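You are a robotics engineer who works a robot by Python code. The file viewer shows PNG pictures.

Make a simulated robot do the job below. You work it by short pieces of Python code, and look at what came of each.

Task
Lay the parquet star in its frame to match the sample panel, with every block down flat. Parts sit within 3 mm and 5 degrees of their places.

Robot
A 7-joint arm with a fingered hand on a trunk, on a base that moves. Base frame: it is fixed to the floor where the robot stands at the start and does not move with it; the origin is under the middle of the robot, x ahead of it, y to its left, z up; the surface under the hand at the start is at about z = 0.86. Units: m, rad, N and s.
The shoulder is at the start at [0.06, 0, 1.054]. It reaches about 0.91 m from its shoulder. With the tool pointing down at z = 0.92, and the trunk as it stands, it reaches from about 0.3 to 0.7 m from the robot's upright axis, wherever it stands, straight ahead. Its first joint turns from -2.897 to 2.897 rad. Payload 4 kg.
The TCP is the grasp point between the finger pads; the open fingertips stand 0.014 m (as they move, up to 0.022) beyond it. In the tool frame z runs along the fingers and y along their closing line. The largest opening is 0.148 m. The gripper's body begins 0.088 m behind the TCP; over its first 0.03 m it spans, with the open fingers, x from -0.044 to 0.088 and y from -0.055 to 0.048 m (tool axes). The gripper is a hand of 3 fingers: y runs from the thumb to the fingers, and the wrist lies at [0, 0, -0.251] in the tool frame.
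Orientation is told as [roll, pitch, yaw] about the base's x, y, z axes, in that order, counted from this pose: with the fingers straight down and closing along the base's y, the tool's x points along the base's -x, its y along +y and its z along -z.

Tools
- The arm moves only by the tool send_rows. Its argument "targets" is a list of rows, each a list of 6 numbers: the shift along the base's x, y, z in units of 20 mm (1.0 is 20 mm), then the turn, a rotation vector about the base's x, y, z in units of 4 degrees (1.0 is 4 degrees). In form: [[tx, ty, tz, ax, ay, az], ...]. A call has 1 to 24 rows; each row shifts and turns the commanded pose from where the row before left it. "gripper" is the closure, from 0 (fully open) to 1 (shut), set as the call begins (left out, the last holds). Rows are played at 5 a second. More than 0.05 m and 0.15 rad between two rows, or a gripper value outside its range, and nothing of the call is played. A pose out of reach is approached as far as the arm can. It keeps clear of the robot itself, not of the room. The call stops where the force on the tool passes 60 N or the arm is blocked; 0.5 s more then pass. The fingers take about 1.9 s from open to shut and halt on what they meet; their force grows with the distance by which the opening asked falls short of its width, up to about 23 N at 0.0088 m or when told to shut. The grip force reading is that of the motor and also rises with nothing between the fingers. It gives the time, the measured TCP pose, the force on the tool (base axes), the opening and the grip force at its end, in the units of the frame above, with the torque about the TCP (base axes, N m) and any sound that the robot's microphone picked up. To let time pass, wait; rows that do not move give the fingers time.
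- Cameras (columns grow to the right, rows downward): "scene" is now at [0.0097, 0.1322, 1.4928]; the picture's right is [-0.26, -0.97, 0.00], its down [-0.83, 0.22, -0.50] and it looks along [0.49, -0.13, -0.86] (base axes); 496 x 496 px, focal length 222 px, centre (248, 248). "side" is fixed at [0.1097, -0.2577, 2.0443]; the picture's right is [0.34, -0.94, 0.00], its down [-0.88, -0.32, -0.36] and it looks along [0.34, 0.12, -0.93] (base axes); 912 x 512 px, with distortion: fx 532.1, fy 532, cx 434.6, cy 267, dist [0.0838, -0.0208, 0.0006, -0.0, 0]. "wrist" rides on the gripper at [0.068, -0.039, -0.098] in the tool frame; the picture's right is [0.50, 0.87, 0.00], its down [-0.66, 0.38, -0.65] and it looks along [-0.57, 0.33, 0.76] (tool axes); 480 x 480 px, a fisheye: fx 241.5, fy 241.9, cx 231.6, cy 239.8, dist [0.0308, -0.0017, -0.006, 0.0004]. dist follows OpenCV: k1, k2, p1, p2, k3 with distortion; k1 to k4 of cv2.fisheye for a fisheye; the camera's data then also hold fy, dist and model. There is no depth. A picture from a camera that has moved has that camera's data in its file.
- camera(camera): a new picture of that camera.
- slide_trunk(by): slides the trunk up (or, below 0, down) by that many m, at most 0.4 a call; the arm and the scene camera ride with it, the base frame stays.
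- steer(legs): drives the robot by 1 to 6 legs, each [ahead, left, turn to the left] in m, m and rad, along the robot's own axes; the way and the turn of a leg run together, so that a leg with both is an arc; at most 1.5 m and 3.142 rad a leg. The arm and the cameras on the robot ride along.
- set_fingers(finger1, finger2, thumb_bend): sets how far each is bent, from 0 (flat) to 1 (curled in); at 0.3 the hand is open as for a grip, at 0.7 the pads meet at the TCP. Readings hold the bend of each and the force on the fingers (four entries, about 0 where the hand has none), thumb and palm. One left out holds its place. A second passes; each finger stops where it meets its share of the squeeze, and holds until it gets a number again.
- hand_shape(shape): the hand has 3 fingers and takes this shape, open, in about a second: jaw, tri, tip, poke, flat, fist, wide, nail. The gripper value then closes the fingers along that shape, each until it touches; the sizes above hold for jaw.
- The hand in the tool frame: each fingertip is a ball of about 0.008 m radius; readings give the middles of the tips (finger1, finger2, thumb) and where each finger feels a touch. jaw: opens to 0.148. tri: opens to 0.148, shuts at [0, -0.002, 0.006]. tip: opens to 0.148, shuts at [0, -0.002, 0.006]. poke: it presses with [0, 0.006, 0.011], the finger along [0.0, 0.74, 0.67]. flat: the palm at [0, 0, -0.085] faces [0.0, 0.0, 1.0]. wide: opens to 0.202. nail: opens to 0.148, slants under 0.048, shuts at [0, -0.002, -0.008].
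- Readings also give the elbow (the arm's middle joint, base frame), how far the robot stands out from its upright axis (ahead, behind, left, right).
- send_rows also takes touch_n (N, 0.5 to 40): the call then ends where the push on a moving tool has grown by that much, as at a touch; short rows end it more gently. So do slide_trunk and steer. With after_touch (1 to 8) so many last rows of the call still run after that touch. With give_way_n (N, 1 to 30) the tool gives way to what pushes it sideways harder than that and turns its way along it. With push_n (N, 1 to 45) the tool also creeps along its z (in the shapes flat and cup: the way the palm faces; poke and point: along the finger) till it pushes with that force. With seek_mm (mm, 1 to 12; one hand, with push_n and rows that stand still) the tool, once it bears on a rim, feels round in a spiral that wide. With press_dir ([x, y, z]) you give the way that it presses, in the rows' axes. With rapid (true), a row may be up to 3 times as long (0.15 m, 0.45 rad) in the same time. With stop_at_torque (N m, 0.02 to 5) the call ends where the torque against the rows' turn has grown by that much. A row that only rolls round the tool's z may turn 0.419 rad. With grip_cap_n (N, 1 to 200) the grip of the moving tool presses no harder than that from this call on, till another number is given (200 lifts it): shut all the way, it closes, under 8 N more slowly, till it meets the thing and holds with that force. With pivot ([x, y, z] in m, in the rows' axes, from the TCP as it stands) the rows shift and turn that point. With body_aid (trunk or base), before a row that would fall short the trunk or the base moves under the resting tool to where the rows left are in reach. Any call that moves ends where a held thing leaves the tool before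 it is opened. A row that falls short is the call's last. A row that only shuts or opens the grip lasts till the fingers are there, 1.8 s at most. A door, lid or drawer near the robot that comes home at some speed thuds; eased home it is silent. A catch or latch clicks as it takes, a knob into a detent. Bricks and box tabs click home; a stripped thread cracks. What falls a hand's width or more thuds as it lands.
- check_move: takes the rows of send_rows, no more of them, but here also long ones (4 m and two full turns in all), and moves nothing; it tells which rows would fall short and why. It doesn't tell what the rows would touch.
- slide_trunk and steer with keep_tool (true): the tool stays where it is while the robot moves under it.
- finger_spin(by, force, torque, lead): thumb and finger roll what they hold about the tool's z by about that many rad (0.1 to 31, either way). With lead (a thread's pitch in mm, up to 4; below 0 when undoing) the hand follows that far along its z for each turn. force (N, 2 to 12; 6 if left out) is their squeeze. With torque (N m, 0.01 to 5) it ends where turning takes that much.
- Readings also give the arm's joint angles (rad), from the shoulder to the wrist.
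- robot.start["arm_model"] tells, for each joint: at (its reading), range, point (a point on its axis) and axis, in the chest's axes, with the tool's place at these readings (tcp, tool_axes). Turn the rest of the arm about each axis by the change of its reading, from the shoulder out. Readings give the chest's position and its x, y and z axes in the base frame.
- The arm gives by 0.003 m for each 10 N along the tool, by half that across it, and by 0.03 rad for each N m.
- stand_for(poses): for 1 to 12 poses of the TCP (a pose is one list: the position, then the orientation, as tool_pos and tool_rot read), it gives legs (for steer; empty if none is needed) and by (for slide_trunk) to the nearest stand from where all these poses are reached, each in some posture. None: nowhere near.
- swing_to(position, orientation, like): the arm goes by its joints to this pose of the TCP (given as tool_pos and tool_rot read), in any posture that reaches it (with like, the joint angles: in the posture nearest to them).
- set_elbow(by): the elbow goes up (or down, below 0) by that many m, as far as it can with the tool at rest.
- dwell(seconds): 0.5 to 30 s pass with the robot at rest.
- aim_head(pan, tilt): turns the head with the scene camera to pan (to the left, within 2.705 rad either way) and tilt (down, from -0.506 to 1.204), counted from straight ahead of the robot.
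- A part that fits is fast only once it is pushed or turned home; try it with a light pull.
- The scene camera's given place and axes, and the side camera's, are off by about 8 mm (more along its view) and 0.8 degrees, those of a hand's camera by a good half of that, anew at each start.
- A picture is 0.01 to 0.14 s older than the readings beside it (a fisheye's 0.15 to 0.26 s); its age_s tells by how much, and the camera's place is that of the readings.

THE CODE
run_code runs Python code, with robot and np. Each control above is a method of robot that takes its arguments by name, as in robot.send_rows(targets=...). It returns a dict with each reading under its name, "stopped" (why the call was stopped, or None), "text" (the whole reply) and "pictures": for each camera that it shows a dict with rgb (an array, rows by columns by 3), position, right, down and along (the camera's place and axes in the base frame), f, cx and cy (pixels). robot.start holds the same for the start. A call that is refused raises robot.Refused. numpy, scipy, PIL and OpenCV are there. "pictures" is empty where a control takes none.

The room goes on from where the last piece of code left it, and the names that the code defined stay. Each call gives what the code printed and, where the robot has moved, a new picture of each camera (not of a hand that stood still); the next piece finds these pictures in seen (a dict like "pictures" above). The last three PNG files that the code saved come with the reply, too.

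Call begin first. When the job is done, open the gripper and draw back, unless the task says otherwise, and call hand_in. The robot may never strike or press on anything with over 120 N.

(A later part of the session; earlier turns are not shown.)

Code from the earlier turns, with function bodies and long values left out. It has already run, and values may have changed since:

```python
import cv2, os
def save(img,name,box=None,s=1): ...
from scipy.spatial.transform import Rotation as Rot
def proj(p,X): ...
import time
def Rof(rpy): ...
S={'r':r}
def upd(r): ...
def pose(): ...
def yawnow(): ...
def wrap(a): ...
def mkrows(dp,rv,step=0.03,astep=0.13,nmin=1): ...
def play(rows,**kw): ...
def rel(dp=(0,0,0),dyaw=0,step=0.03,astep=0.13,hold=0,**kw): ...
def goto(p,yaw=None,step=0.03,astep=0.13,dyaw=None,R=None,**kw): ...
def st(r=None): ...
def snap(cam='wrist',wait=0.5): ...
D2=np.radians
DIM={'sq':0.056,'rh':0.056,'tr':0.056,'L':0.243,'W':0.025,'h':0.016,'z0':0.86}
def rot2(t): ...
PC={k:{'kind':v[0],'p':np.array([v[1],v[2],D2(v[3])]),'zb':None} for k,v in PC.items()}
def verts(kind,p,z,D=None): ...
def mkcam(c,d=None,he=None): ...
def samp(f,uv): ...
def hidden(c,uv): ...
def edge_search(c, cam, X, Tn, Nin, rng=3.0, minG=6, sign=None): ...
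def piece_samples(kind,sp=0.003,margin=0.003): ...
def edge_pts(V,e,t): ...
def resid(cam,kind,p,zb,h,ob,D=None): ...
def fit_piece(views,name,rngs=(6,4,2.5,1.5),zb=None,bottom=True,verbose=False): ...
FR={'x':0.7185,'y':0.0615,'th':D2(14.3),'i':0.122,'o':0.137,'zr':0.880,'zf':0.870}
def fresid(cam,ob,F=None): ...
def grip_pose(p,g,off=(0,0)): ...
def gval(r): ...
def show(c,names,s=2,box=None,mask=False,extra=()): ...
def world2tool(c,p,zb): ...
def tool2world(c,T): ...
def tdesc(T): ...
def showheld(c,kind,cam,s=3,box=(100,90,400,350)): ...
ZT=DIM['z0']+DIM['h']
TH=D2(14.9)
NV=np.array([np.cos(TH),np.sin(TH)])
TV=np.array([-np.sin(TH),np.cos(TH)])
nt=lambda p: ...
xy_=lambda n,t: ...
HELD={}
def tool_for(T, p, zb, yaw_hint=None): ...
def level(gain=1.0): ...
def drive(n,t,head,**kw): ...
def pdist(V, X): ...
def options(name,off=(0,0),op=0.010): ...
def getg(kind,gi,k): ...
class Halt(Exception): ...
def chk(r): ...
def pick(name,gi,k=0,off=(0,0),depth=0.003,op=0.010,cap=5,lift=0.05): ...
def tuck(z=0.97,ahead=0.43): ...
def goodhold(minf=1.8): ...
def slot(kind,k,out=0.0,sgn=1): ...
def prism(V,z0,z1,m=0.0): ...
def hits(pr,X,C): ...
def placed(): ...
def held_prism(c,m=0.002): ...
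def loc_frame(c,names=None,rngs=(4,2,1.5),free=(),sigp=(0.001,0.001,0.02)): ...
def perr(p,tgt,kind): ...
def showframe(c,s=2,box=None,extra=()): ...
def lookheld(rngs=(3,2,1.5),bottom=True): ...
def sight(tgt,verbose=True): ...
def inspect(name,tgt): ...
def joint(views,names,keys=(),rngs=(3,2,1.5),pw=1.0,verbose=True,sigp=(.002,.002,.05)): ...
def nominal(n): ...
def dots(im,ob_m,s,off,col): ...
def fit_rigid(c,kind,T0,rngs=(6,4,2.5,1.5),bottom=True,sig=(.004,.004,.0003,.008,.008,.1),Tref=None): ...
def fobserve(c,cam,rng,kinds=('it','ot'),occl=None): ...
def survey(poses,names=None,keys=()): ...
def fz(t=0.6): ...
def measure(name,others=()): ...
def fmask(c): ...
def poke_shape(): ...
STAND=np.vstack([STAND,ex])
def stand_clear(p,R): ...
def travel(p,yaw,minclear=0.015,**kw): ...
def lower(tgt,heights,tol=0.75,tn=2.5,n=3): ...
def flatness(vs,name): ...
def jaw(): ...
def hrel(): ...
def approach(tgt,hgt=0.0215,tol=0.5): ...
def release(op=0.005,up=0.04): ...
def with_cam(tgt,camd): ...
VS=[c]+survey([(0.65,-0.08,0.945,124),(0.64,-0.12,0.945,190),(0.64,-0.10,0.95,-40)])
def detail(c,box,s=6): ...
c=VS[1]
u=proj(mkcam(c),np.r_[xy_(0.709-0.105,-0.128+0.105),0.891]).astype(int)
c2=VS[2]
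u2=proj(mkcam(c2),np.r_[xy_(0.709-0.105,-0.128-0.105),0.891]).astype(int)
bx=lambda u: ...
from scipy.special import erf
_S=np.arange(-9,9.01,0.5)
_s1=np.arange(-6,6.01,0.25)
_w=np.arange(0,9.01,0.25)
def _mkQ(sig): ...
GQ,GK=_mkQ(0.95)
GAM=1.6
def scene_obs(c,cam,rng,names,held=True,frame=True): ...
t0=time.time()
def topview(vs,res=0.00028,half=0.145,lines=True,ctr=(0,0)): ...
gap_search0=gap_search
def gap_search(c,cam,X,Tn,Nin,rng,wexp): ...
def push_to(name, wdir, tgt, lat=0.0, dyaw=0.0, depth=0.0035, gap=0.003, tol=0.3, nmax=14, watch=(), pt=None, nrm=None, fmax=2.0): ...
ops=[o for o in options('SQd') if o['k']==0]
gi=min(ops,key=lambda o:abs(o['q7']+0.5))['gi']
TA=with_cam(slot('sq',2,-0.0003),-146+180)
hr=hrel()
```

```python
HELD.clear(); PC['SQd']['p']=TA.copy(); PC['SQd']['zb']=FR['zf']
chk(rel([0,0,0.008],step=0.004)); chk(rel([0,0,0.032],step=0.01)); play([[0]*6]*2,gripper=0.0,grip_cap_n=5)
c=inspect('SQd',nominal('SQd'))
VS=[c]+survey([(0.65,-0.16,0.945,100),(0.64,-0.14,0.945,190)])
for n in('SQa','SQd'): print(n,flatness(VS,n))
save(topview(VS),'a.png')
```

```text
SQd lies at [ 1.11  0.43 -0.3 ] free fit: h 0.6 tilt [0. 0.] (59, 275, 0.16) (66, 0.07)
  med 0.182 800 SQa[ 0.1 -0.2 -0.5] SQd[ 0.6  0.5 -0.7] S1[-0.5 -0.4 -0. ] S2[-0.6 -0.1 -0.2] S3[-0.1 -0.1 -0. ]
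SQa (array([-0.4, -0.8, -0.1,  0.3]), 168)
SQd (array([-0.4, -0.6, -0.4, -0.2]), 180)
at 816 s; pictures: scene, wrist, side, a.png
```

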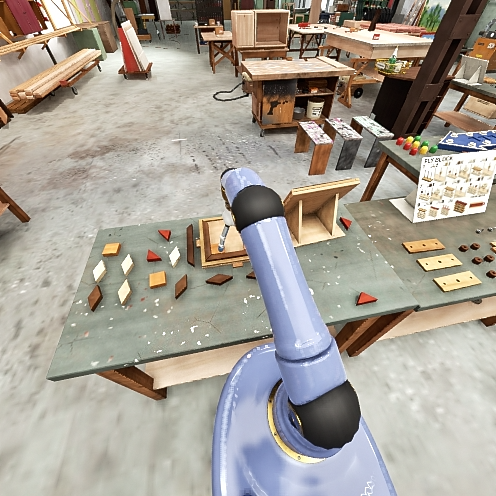

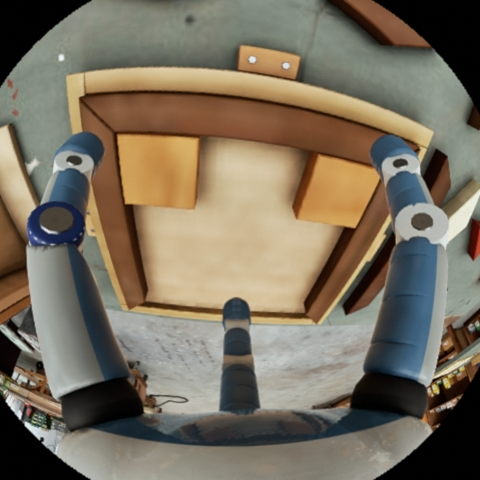

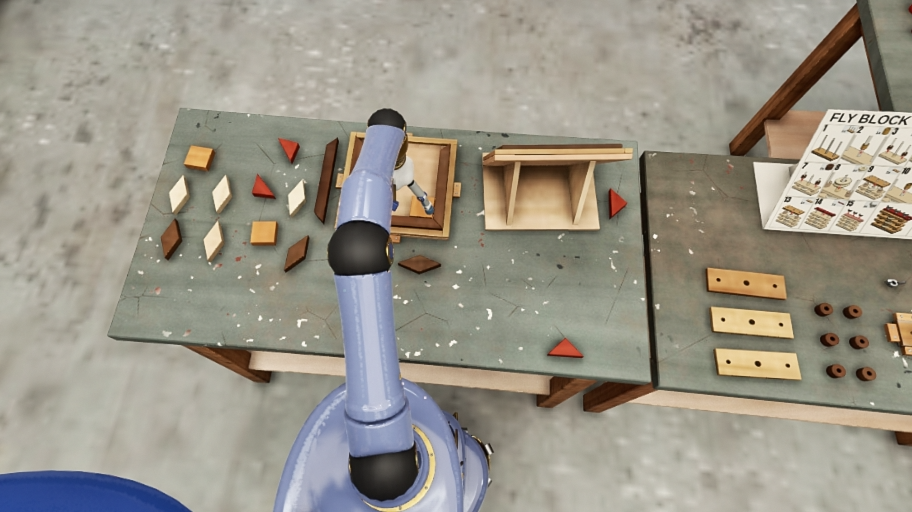

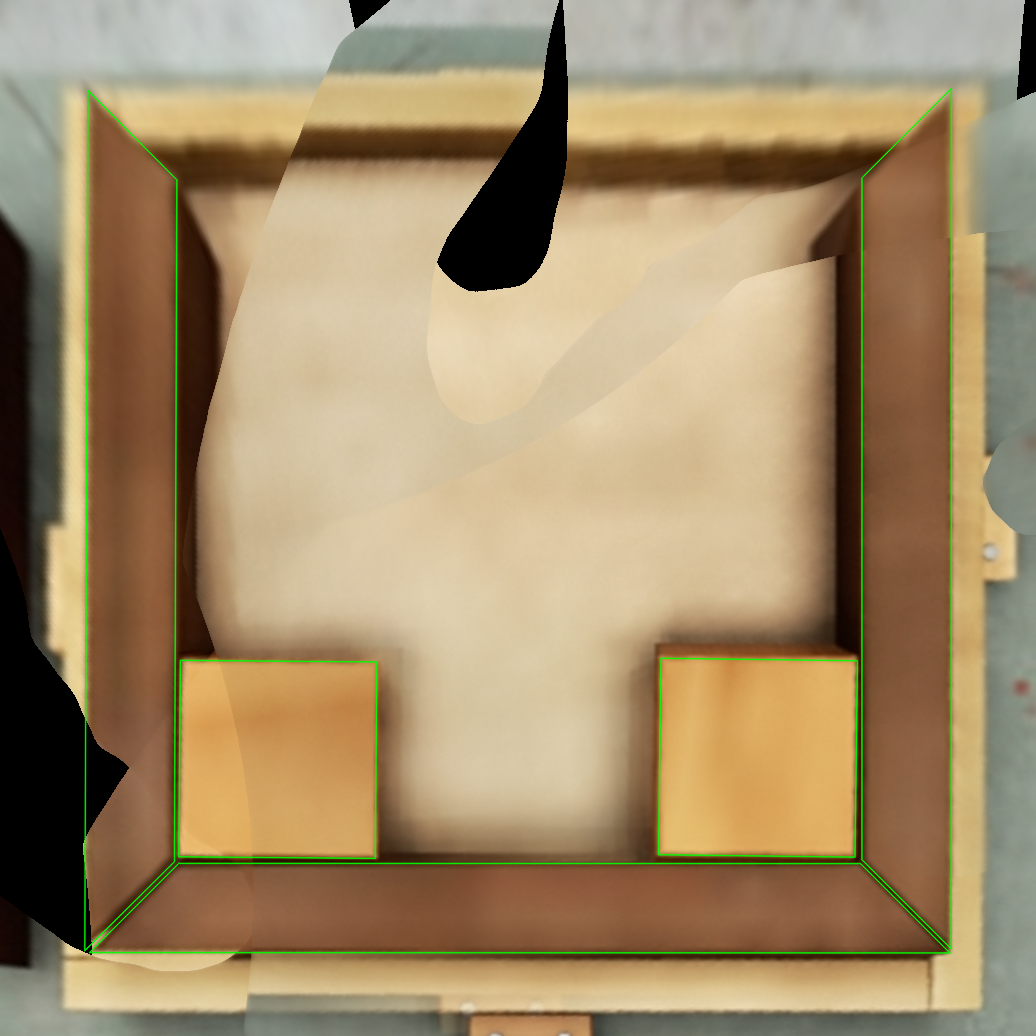

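```python
tuck(); chk(drive(-0.06,-0.50,TH))
pick('T3',0,0,depth=0.0005,cap=5); goodhold(1.5); HELD['Tref']=HELD['T']; im0=showheld(S['c'],'tr',S['c']['cm'],2,(0,0,480,480))
tuck(); chk(drive(0.0,-0.14,TH))
PC['T3']['slot']=('tr',2,1)
TA=slot('tr',2,-0.0003)
print(approach(TA,tol=0.6)); hr=hrel()
print(lower(TA,[0.0155],tol=0.8)); TB=slot('tr',2,0.0004); print(lower(TB,[hr],tol=0.55,n=4)); st()
save(np.hstack([im0,showframe(S['c'])]),'a.png')
```

```text
base n,t [-0.061 -0.498] head 15.2 clock 821.3
T3 [ 439.5 -442.9] -73.7 moved [0.4 1.5] (99, 0.14)
  at grip: off [0.2 0.5 0.3] -0.3 (101, 0.15)
  held in hand t=[  0.7 -15.6  23.2] rpy=[-0.2  0.5  0.6] (59, 0.17, 0.48) ff [3.8 4.5 4.9] r [23.2 22.6 22.1]
base n,t [ 0.005 -0.138] head 14.8 clock 837.2
  err [-0.47 -0.71 -0.95] h 29.6 tilt [0.1 0.6] (44, 0.23, 0.54) (100, 260, 0.39)
  err [ 0.53  0.11 -0.78] h 21.7 tilt [0.2 0.7] (42, 0.22, 0.55) (92, 249, 0.35)
  err [ 0.72 -0.16  0.25] h 21.4 tilt [0.1 0.7] (43, 0.26, 0.54) (93, 258, 0.37)
  err [-0.2   0.14  0.23] h 22.1 tilt [0.1 0.8] (42, 0.25, 0.55) (96, 251, 0.34)
True
  err [-0.41  0.62  0.3 ] h 15.2 tilt [0.1 0.6] (44, 0.23, 0.52) (63, 234, 0.31)
  err [-0.19 -0.05  1.4 ] h 14.9 tilt [-0.1  0.5] (45, 0.17, 0.53) (59, 230, 0.34)
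True
  err [0.67 0.02 1.34] h 12.8 tilt [-0.1  0.5] (43, 0.24, 0.51) (54, 238, 0.34)
  err [-0.49  0.11 -0.47] h 12.6 tilt [0.  0.1] (44, 0.2, 0.53) (53, 233, 0.33)
  err [-0.5   0.06 -0.43] h 12.5 tilt [0.  0.1] (43, 0.18, 0.53) (53, 233, 0.36)
  err [ 0.69  0.24 -0.2 ] h 12.1 tilt [0.1 0.6] (45, 0.21, 0.54) (53, 240, 0.36)
True
pos [0.6437, 0.0387, 0.9099] rot [0.003, 0.0, -1.312] F [0.09, 0.08, -0.22] w 0.0303 ff [3.7, 3.7, 0.1, 0.1, 5.3] q [-0.22, 0.909, -0.323, 1.299, 0.307, 0.981, -0.162]
at 852 s; pictures: scene, wrist, side, a.png
```

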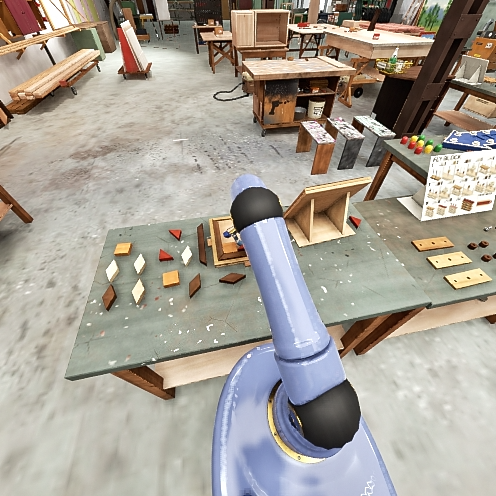

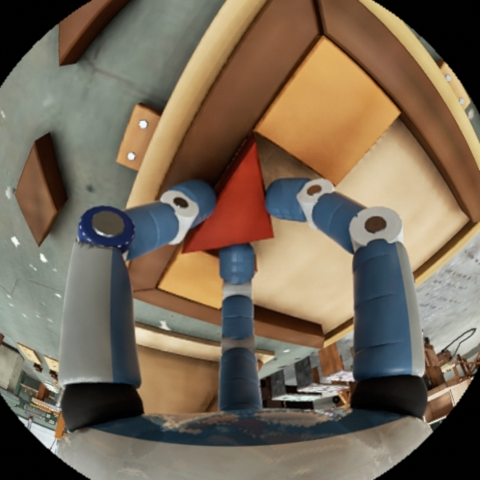

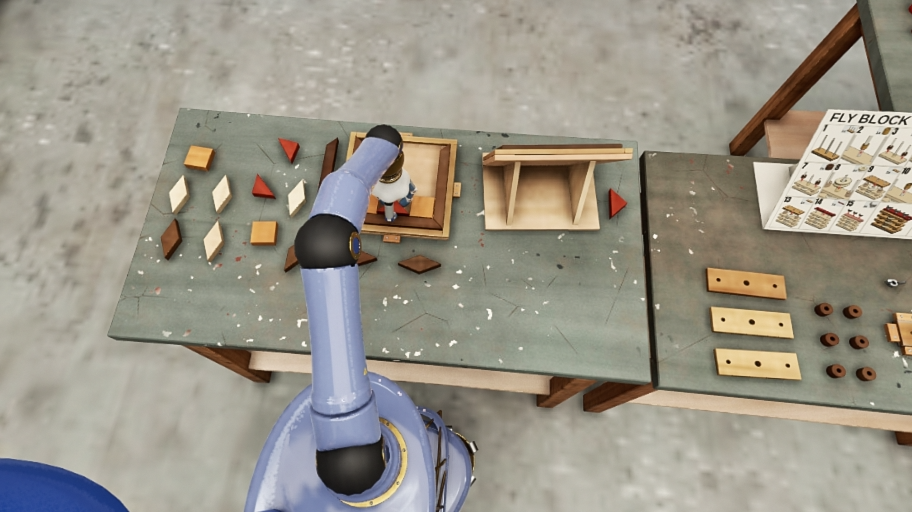

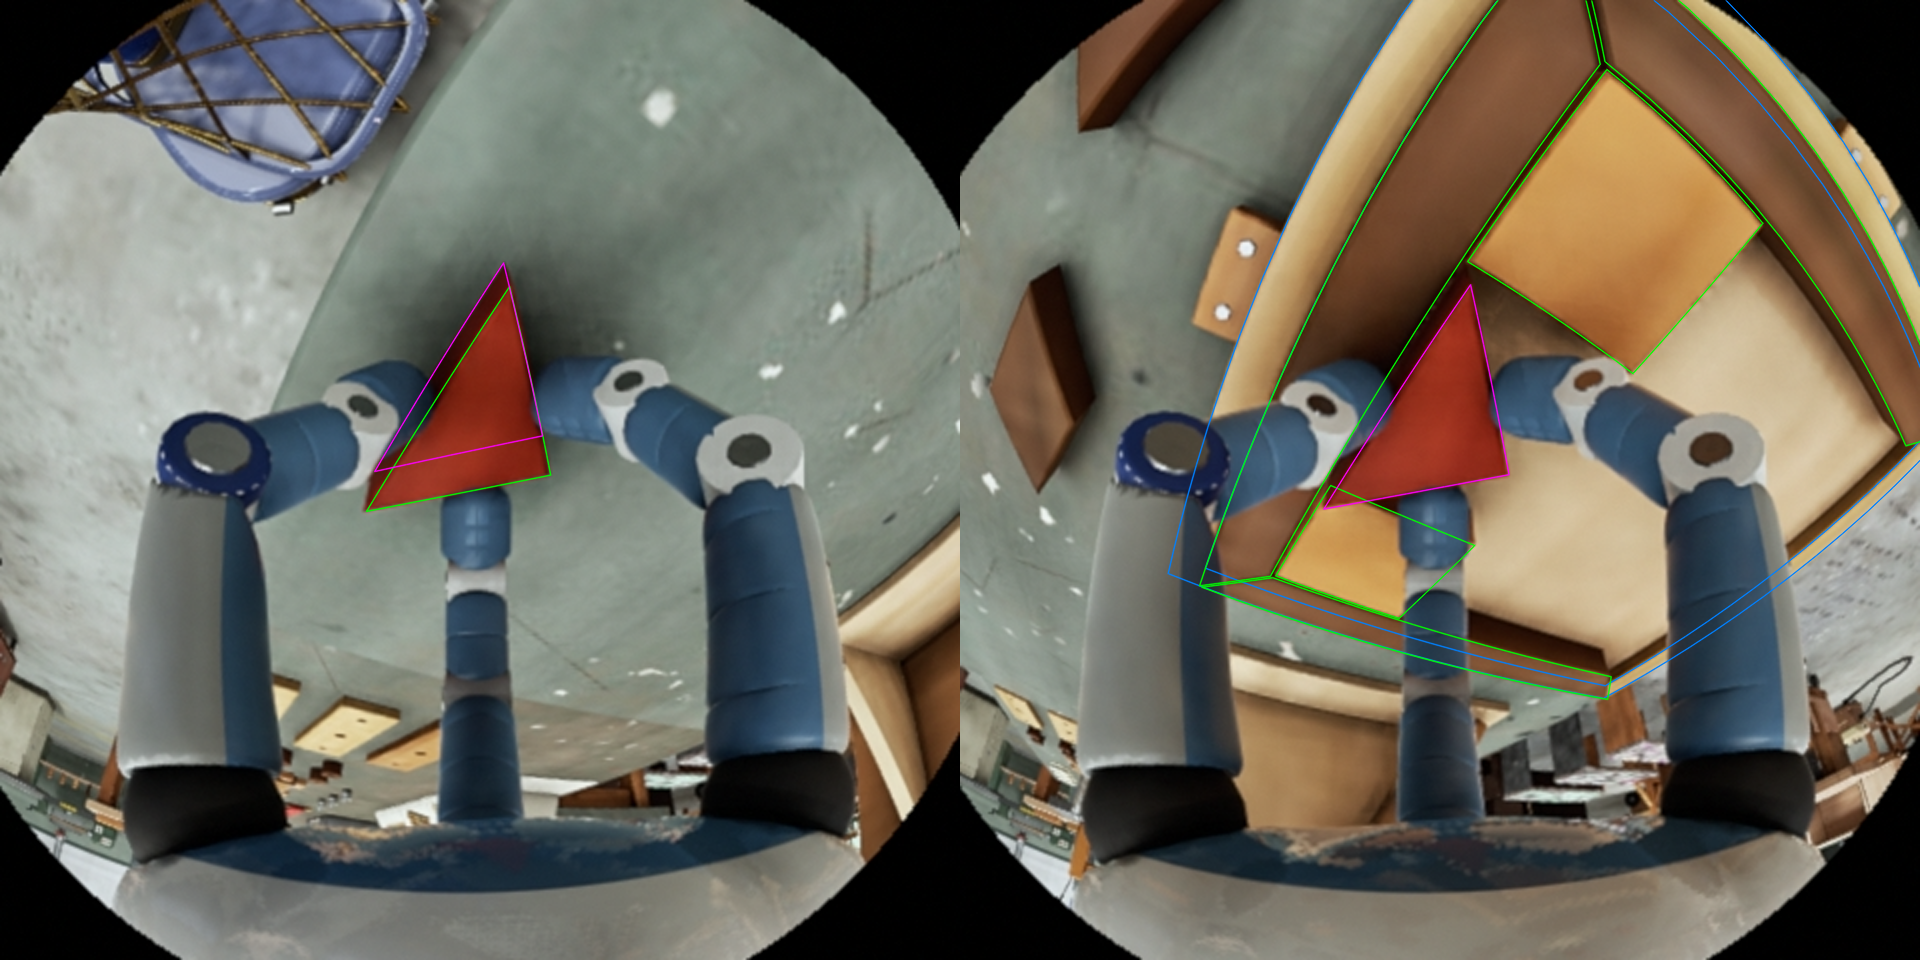

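```python
name,pw=release(); print(perr(pw,nominal(name),'tr').round(2)); c=inspect(name,nominal(name))
VS=[c]+survey([(0.64,-0.10,0.945,124),(0.64,-0.15,0.945,200),(0.65,-0.13,0.945,30)])
for n in('T3',): print(n,flatness(VS,n))
def resstats(vs):
    acc={}
    for c in vs:
        cam=mkcam(c); fo,po=scene_obs(c,cam,2,placed(),held=False)
        for k,ob in fo.items(): acc.setdefault(('fr',k),[]).append(fresid(cam,{k:ob}))
        for n,ob in po.items():
            r_=resid(cam,PC[n]['kind'],PC[n]['p'],FR['zf'],DIM['h'],ob)
            for e in set(ob[0]): acc.setdefault((n,int(e)),[]).append(r_[ob[0]==e])
    print('; '.join('%s/%s:'%k+','.join('%.1f'%np.median(x) for x in v if len(x)>3) for k,v in acc.items()))
resstats(VS)
save(topview(VS,0.0002,0.135)[700:1300],'a.png')
```

```text
[ 0.29  0.24 -0.2 ]
  T3 lies at [-0.56  1.32 -0.09] free fit: h -1.4 tilt [-0.5  1.6] (121, 365, 0.28) (62, 0.11)
  med 0.215 1468 SQa[ 0.3 -0.4 -0.5] SQd[ 0.7  0.3 -0.8] T3[-0.7  0.9  0. ] S1[-0.7 -0.5  0. ] S2[-0.6  0.1 -0.3] S3[-0.  -0.1 -0. ]
T3 (array([ 0.6, -0.2, -0.3]), 200)
fr/it:-0.2,-0.2,-0.1; fr/ot:-0.0,0.1,0.1,0.1; SQa/0:-0.2,-0.2,0.3,-0.2; SQa/1:0.2,0.3,0.1,0.3; SQa/2:-0.0,-0.0,0.2,-0.0; SQa/3:-0.3,-0.0,0.4,0.2; SQd/0:0.4,-0.0,0.4,0.2; SQd/1:0.2,0.2,-0.0,0.2; SQd/2:0.1,0.2,0.4,0.5; SQd/3:0.5,0.4,-0.2,0.3; T3/0:-0.3,-0.3,-0.0,0.2; T3/1:-0.3,-0.4,0.0; T3/2:0.4,-0.8,0.0,0.0; S1/0:0.9,0.2,-0.5; S1/1:0.2,0.2,-0.2,-0.0; S1/2:0.1,0.1,0.2,-0.3; S1/3:-0.5; S2/0:0.1,0.2,-0.3,-0.0; S2/1:-1.8; S2/2:-0.5,-0.5,0.0,0.1; S2/3:0.0,0.0; S3/0:-0.2,-0.2,-0.0,-0.1; S3/1:-0.7,-0.3,-0.5; S3/2:0.3,0.2,-0.2,0.0; S3/3:0.2,-0.0,-0.0,-0.0
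at 866 s; pictures: scene, wrist, side, a.png
```

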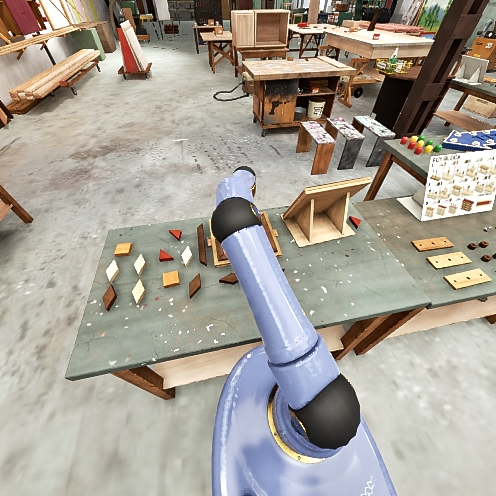

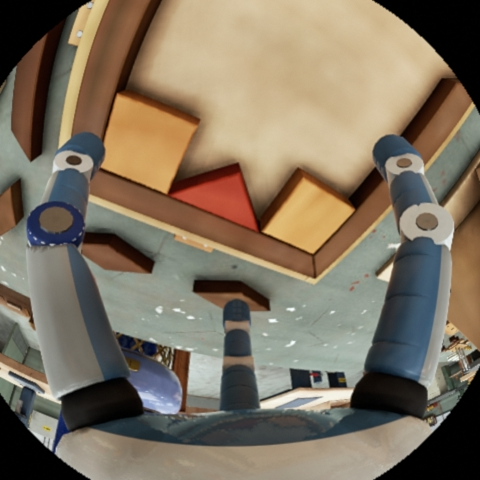

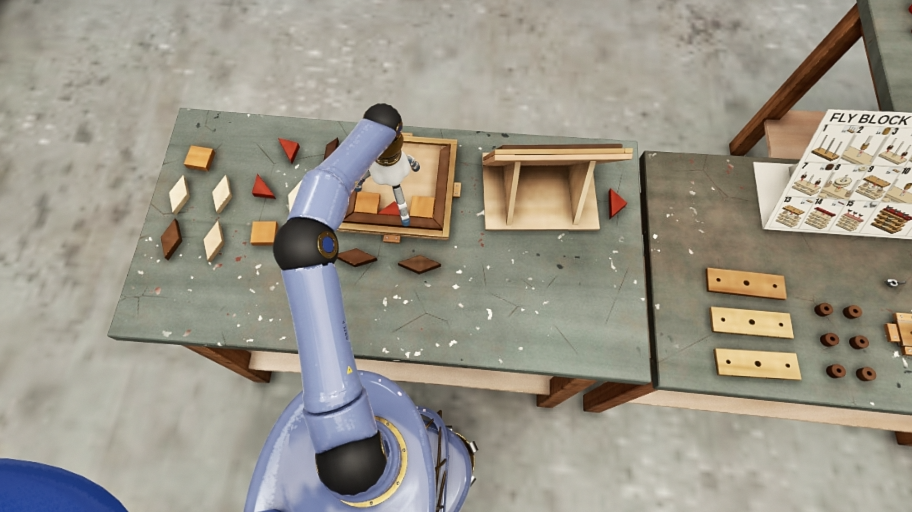

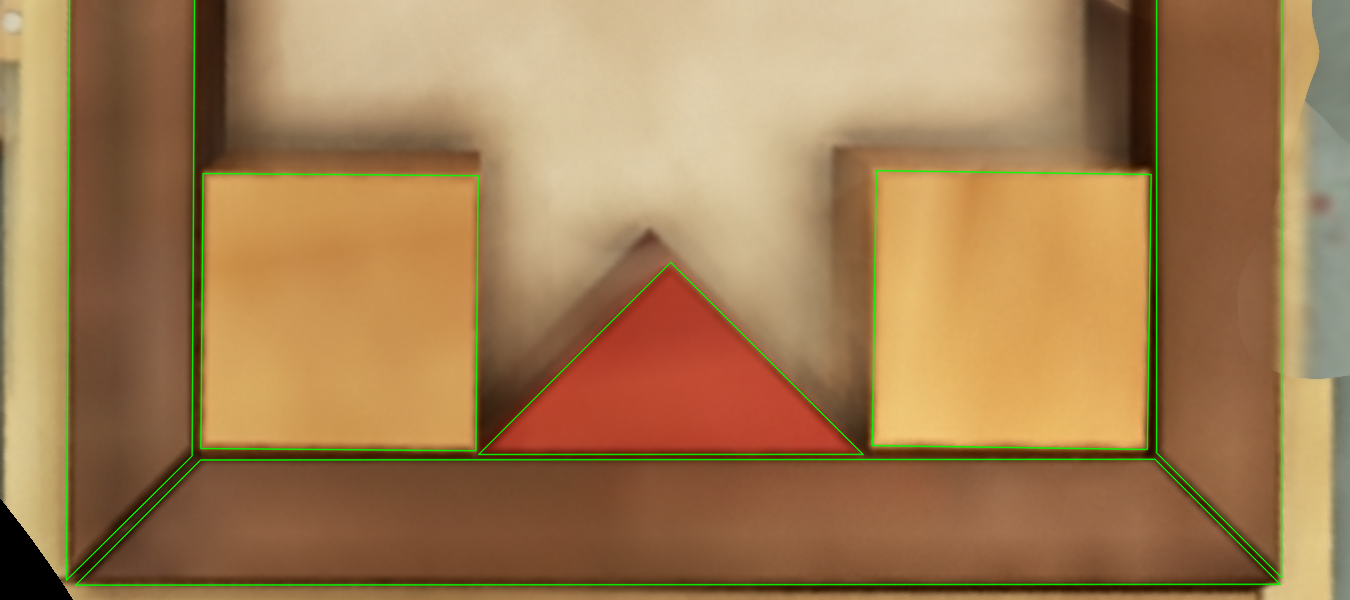

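```python
tuck(0.97,0.42); chk(drive(-0.02,-0.78,TH))
for o in options('T4'):
    xy,yaw=grip_pose(PC['T4']['p'],o['g'])
    print(o['k'],o['cam'],o['q7'],[round(stand_clear(np.r_[xy,0.882+dz],Rot.from_rotvec(np.r_[NV,0]*D2(a_)).as_matrix()@Rof([0,0,yaw])),3) for a_ in(0,8) for dz in(0,0.04)])
chk(travel(np.r_[xy_(0.56,-0.72),0.96],wrap(D2(-150)+TH-np.arctan2(-0.041,-0.0623)),gripper=0.0)); level(); c=snap(); st()
fit_piece([c],'T4',verbose=True); print(nt(PC['T4']['p']),S['r']['elbow'],nt(S['r']['elbow']))
cam=mkcam(c); im=show(c,['T4'],2)
dots(im,proj(cam,STAND[::5]),2,np.zeros(2),(0,255,255)); save(im,'a.png')
```

```text
base n,t [-0.022 -0.779] head 14.5 clock 873.4
0 34 1.34 [np.float64(-0.017), np.float64(-0.013), np.float64(-0.002), np.float64(-0.0)]
1 154 -0.76 [np.float64(0.003), np.float64(-0.002), np.float64(0.022), np.float64(0.013)]
2 -86 -2.85 [np.float64(0.003), np.float64(-0.002), np.float64(0.022), np.float64(0.013)]
pos [0.7275, -0.5528, 0.9617] rot [-0.005, 0.003, 0.201] F [-0.13, 0.18, 0.43] w 0.1466 ff [0.1, 0.0, 0.1, 0.1, 0.1] q [-0.127, 0.698, -0.009, 1.475, 0.002, 0.972, -1.401]
T4 [ 839.8 -451.4] -164.5 moved [ 1.3 -1.6] (91, 0.12)
[ 0.69554568 -0.65214545] [0.4606, -0.6546, 1.3622] [ 0.2767937  -0.75102515]
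at 880 s; pictures: scene, wrist, side, a.png
```

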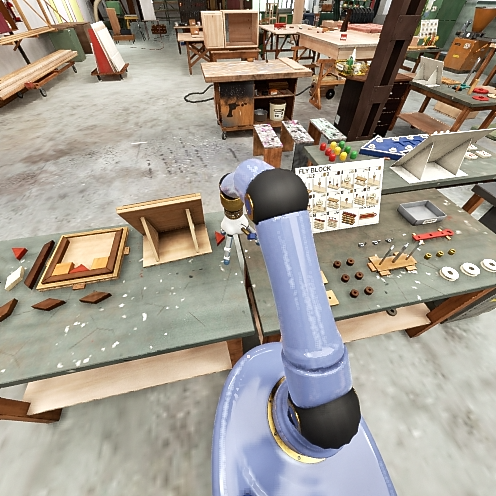

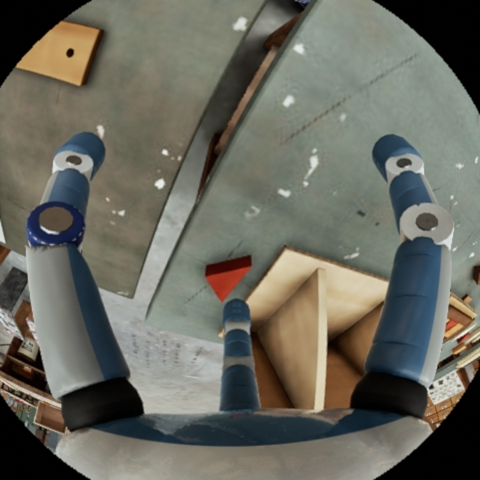

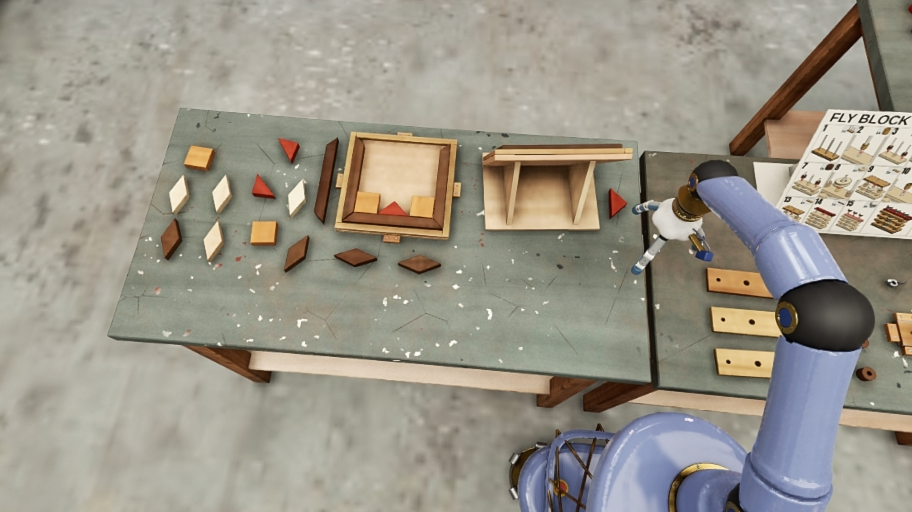

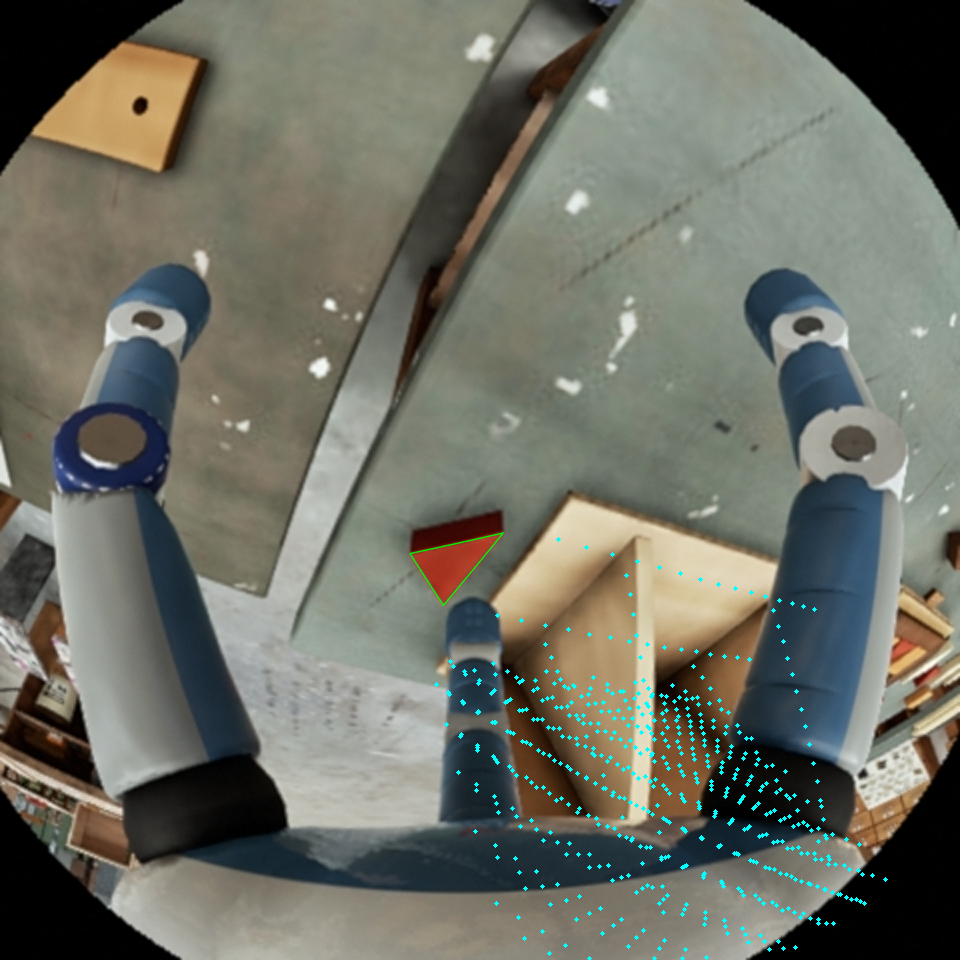

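```python
chk(drive(0.002,-0.78,TH))
g4=getg('tr',0,1); xy,yaw=grip_pose(PC['T4']['p'],g4); AL=D2(9)
RL=Rot.from_rotvec(np.r_[NV,0]*AL).as_matrix()@Rof([0,0,yaw])
chk(travel(np.r_[xy_(0.56,-0.70),0.93],yaw,gripper=gval(g4[2]+0.007),grip_cap_n=5))
chk(goto(np.r_[xy_(0.56,-0.70),0.925],R=RL,astep=0.05))
ctr=np.r_[xy,ZT-0.0025-0.0244*np.sin(AL)]; PG=ctr-RL[:,2]*0.0075; PH=PG-RL[:,2]*0.03
P1=PH-np.r_[TV,0]*0.02
print(robot.check_move(targets=[list((P1-pose()[0])/0.02)+[0,0,0]])['text'][:40],stand_clear(P1,RL),stand_clear(PH,RL),stand_clear(PG,RL))
chk(goto(P1,R=RL,step=0.006,touch_n=4)); st(); print(nt(S['r']['elbow']),S['r']['elbow'][2])
c=snap(); fit_piece([c],'T4',verbose=True); c2=snap('scene',0); c3=snap('side',0)
save(np.hstack([show(c,['T4'],1.5),cv2.resize(c3['rgb'][100:280,560:740],(720,720),interpolation=cv2.INTER_CUBIC)]),'a.png')
```

```text
base n,t [ 0.    -0.778] head 14.5 clock 881.2
every row is in reach
fingertips at the  0.04001341900624293 0.024016810438940883 0.02638655546042047
pos [0.851, -0.4926, 0.911] rot [0.075, 0.137, -0.769] F [-1.0, 0.0, 0.4] w 0.047 ff [0.1, 0.0, 0.0, 0.0, 0.1] q [-0.115, 1.171, -0.112, 0.731, 0.272, 1.248, -0.557]
[ 0.38048211 -0.74829504] 1.2293
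T4 [ 840.4 -450.9] -164.7 moved [0.6 0.4] (68, 0.12)
at 891 s; pictures: scene, wrist, side, a.png
```

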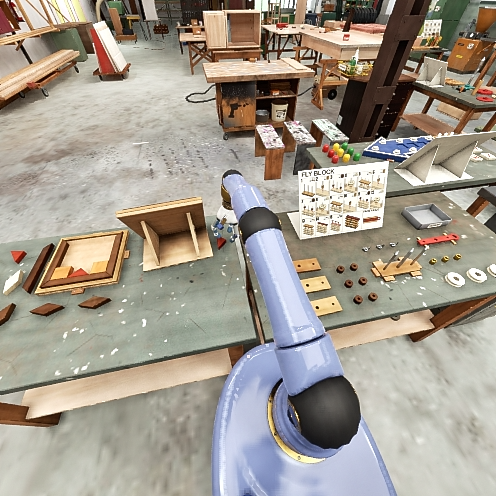

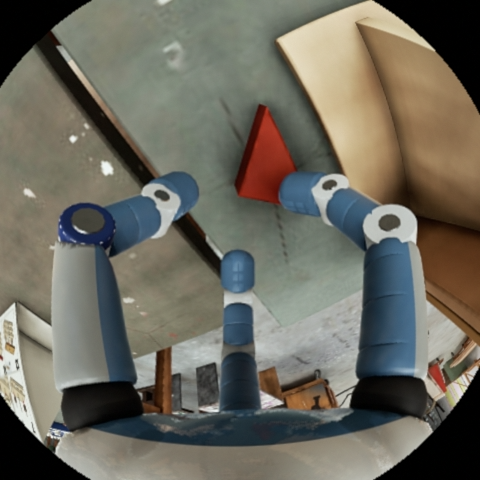

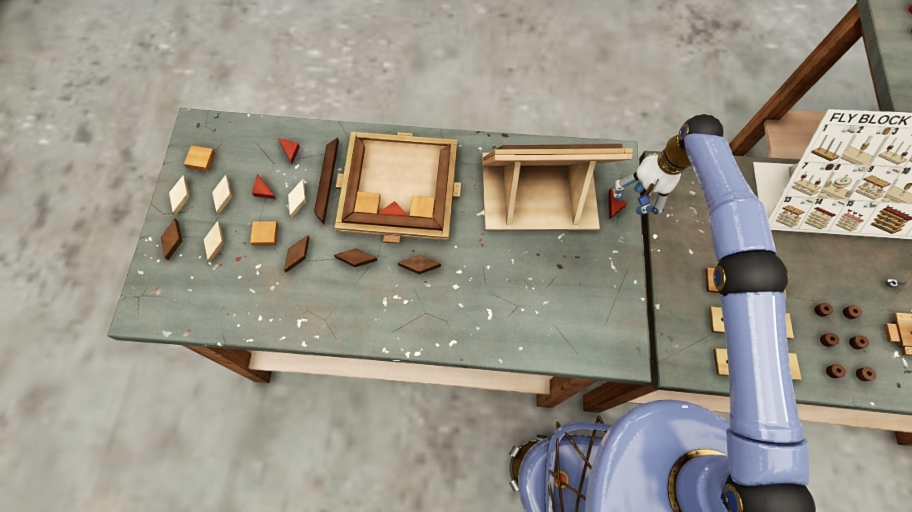

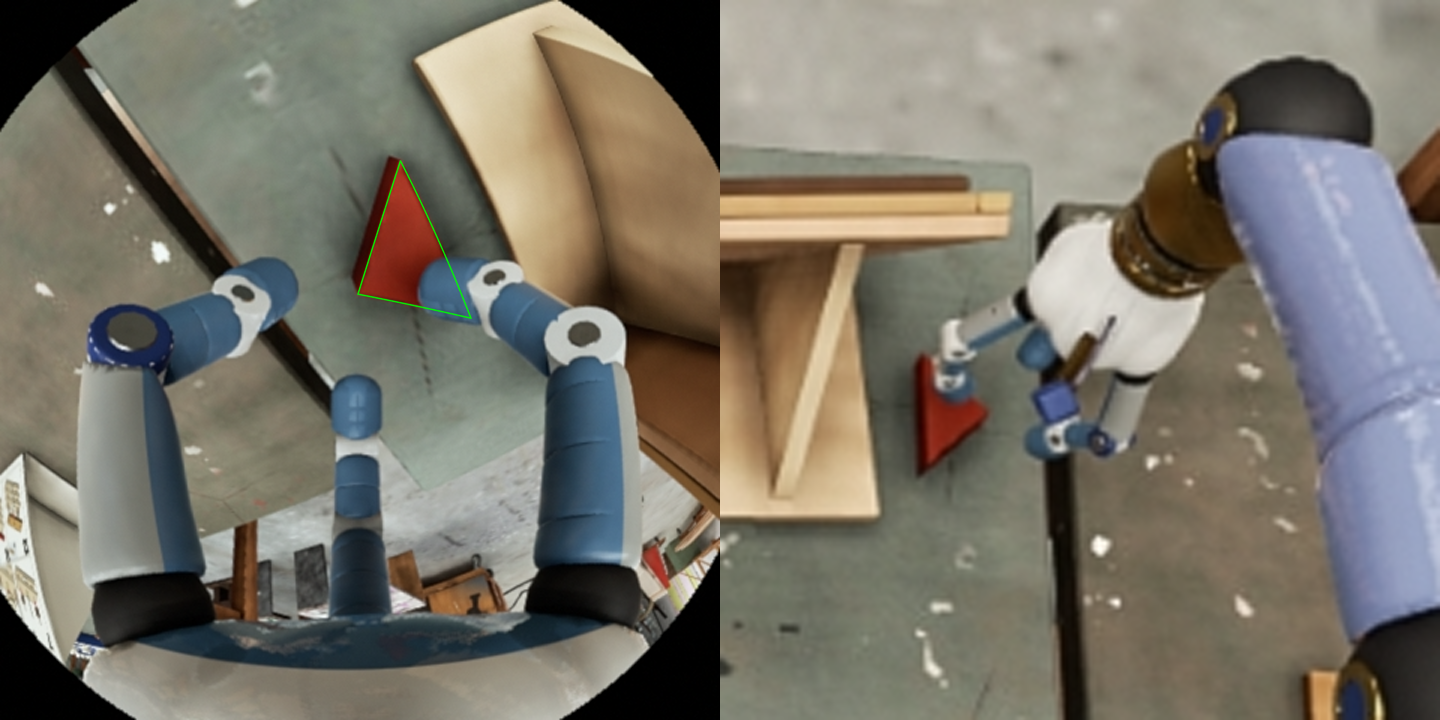

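```python
xy,_=grip_pose(PC['T4']['p'],g4); ctr=np.r_[xy,ZT-0.0025-0.0244*np.sin(AL)]; PG=ctr-RL[:,2]*0.0075; PH=PG-RL[:,2]*0.026
chk(rel(PH-mkcam(c)['tp'],step=0.004,touch_n=3)); c=snap(); fit_piece([c],'T4',verbose=True)
xy,_=grip_pose(PC['T4']['p'],g4); PG=np.r_[xy,ctr[2]]-RL[:,2]*0.0075
chk(rel(PG-mkcam(c)['tp'],step=0.003,touch_n=3)); c=snap()
T0,q,cm=fit_rigid(c,'tr',world2tool(c,PC['T4']['p'],DIM['z0']),rngs=(4,2.5,1.5),sig=(.003,.003,.0005,.003,.003,.1)); print(tdesc(T0),q,(PG-mkcam(c)['tp']).round(4))
play([[0]*6]*3,gripper=1.0,grip_cap_n=5); upd(robot.dwell(seconds=0.6)); st()
HELD.update(name='T4',T=T0,g=g4); c,q=lookheld((6,4,2.5,1.5)); print(tdesc(HELD['T']),q)
chk(rel(-RL[:,2]*0.012,step=0.003)); c,q=lookheld((6,4,2.5,1.5)); print(tdesc(HELD['T']),q); st()
save(showheld(c,'tr',c['cm']),'a.png')
```

```text
T4 [ 840.7 -451.2] -164.4 moved [ 0.2 -0.3] (90, 0.19)
in hand t=[11.7  7.1 22.4] rpy=[   8.9    0.2 -120. ] (79, 0.18) [-0.0001 -0.0012 -0.001 ]
pos [0.8454, -0.4669, 0.8816] rot [0.074, 0.137, -0.771] F [0.03, 0.13, -0.3] w 0.0315 ff [3.8, 3.6, 0.0, 0.0, 3.6] q [-0.152, 1.227, -0.105, 0.71, 0.272, 1.208, -0.52]
in hand t=[12.3  8.  22.5] rpy=[   8.9    0.2 -119.8] (58, 0.17, 0.5)
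in hand t=[12.5  8.  22.4] rpy=[   9.     0.2 -119.9] (58, 0.18, 0.55)
pos [0.8448, -0.4687, 0.8937] rot [0.074, 0.137, -0.771] F [-0.13, 0.0, -0.21] w 0.0314 ff [4.2, 3.6, 0.0, 0.0, 3.8] q [-0.148, 1.208, -0.105, 0.709, 0.269, 1.227, -0.52]
at 900 s; pictures: scene, wrist, side, a.png
```

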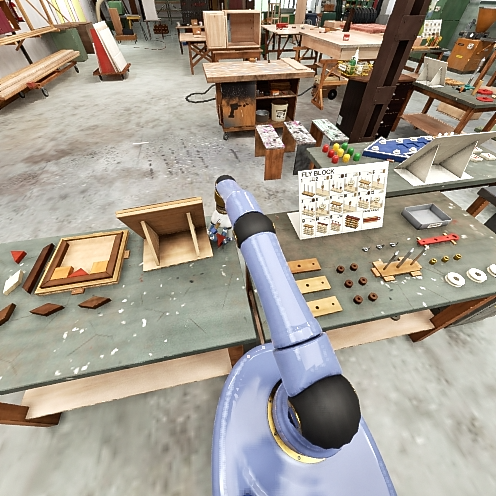

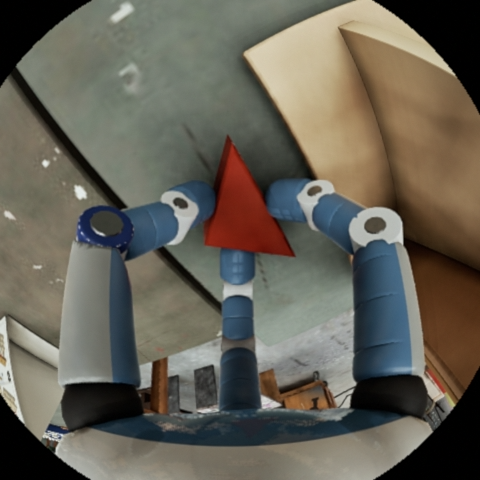

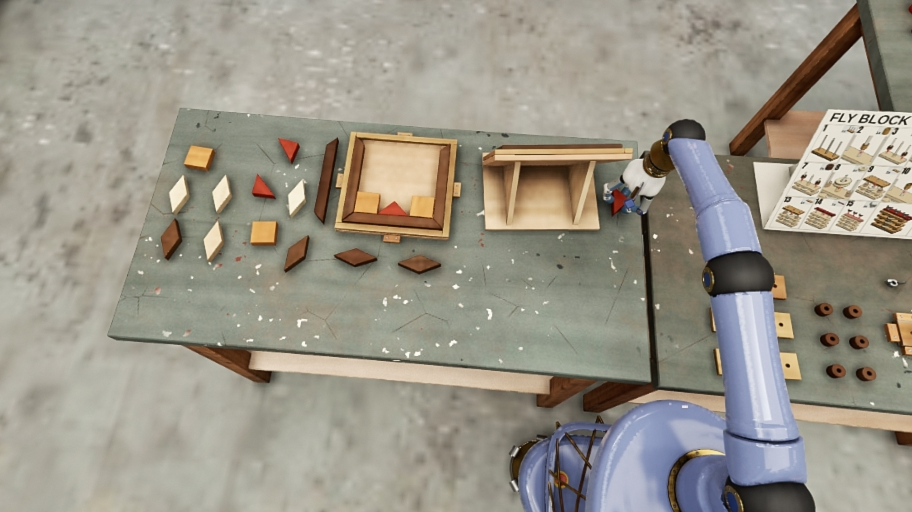

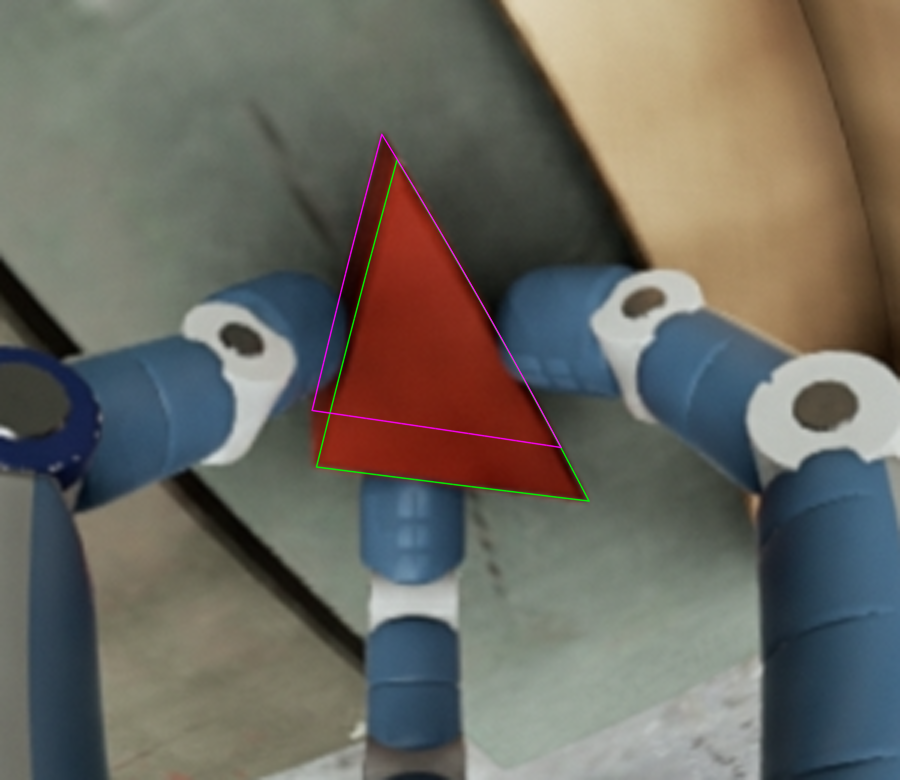

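```python
chk(rel(np.r_[-TV*0.015,0.005],step=0.005,touch_n=4)); chk(rel(np.r_[-NV*0.13,0],step=0.015)); chk(rel(np.r_[-NV*0.12,0.06],step=0.02))
chk(drive(-0.02,-0.24,TH)); chk(drive(-0.005,-0.24,TH))
c,q=lookheld(); print(tdesc(HELD['T']),q)
pw,zb,tl=tool2world(c,HELD['T']); tgt=np.r_[xy_(0.695,-0.112),pw[2]]
chk(rel(np.r_[tgt[:2]-pw[:2],0],step=0.02)); print(stand_clear(*pose()))
c,q=lookheld(bottom=False); loc_frame(c); pw,zb,tl=tool2world(c,HELD['T']); print(nt(pw),zb,np.degrees(tl))
chk(rel([0,0,FR['zf']+0.025-zb],step=0.01)); chk(rel([0,0,-0.02],step=0.004,touch_n=3))
play(mkrows([0,0,-0.009],[0,0,0],0.001),touch_n=2)
c,q=lookheld(bottom=False); loc_frame(c); S['c']=c; pw,zb,tl=tool2world(c,HELD['T']); print(nt(pw),zb-FR['zf'],np.degrees(tl))
PC['T4']['slot']=('tr',1,1); release(0.005,0.05)
goto(pose()[0]+np.r_[-NV*0.04,0.01],R=Rof([0,0,yawnow()]),gripper=0.0); c,q=measure('T4'); print(q,nt(PC['T4']['p']))
save(showframe(c),'a.png')
```

```text
base n,t [-0.026 -0.238] head 15.0 clock 909.7
base n,t [-0.008 -0.247] head 15.1 clock 911.1
in hand t=[12.7  8.2 22.4] rpy=[   9.     0.2 -120. ] (61, 0.14, 0.51)
0.1461720559992385
[ 0.69488507 -0.1124433 ] 0.9384614707706582 [-0.07667971 -0.07499155]
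STOPPED: stopped in row 8: the force on the tool changed by as much as was asked; the commanded pose now lies on the row's line, as far along as the tool got
[ 0.69580027 -0.11152754] -0.00015998575093678635 [ 0.02656574 -0.09796143]
(122, 414, 0.17) [ 0.69489537 -0.11142744]
at 927 s; pictures: scene, wrist, side, a.png
```

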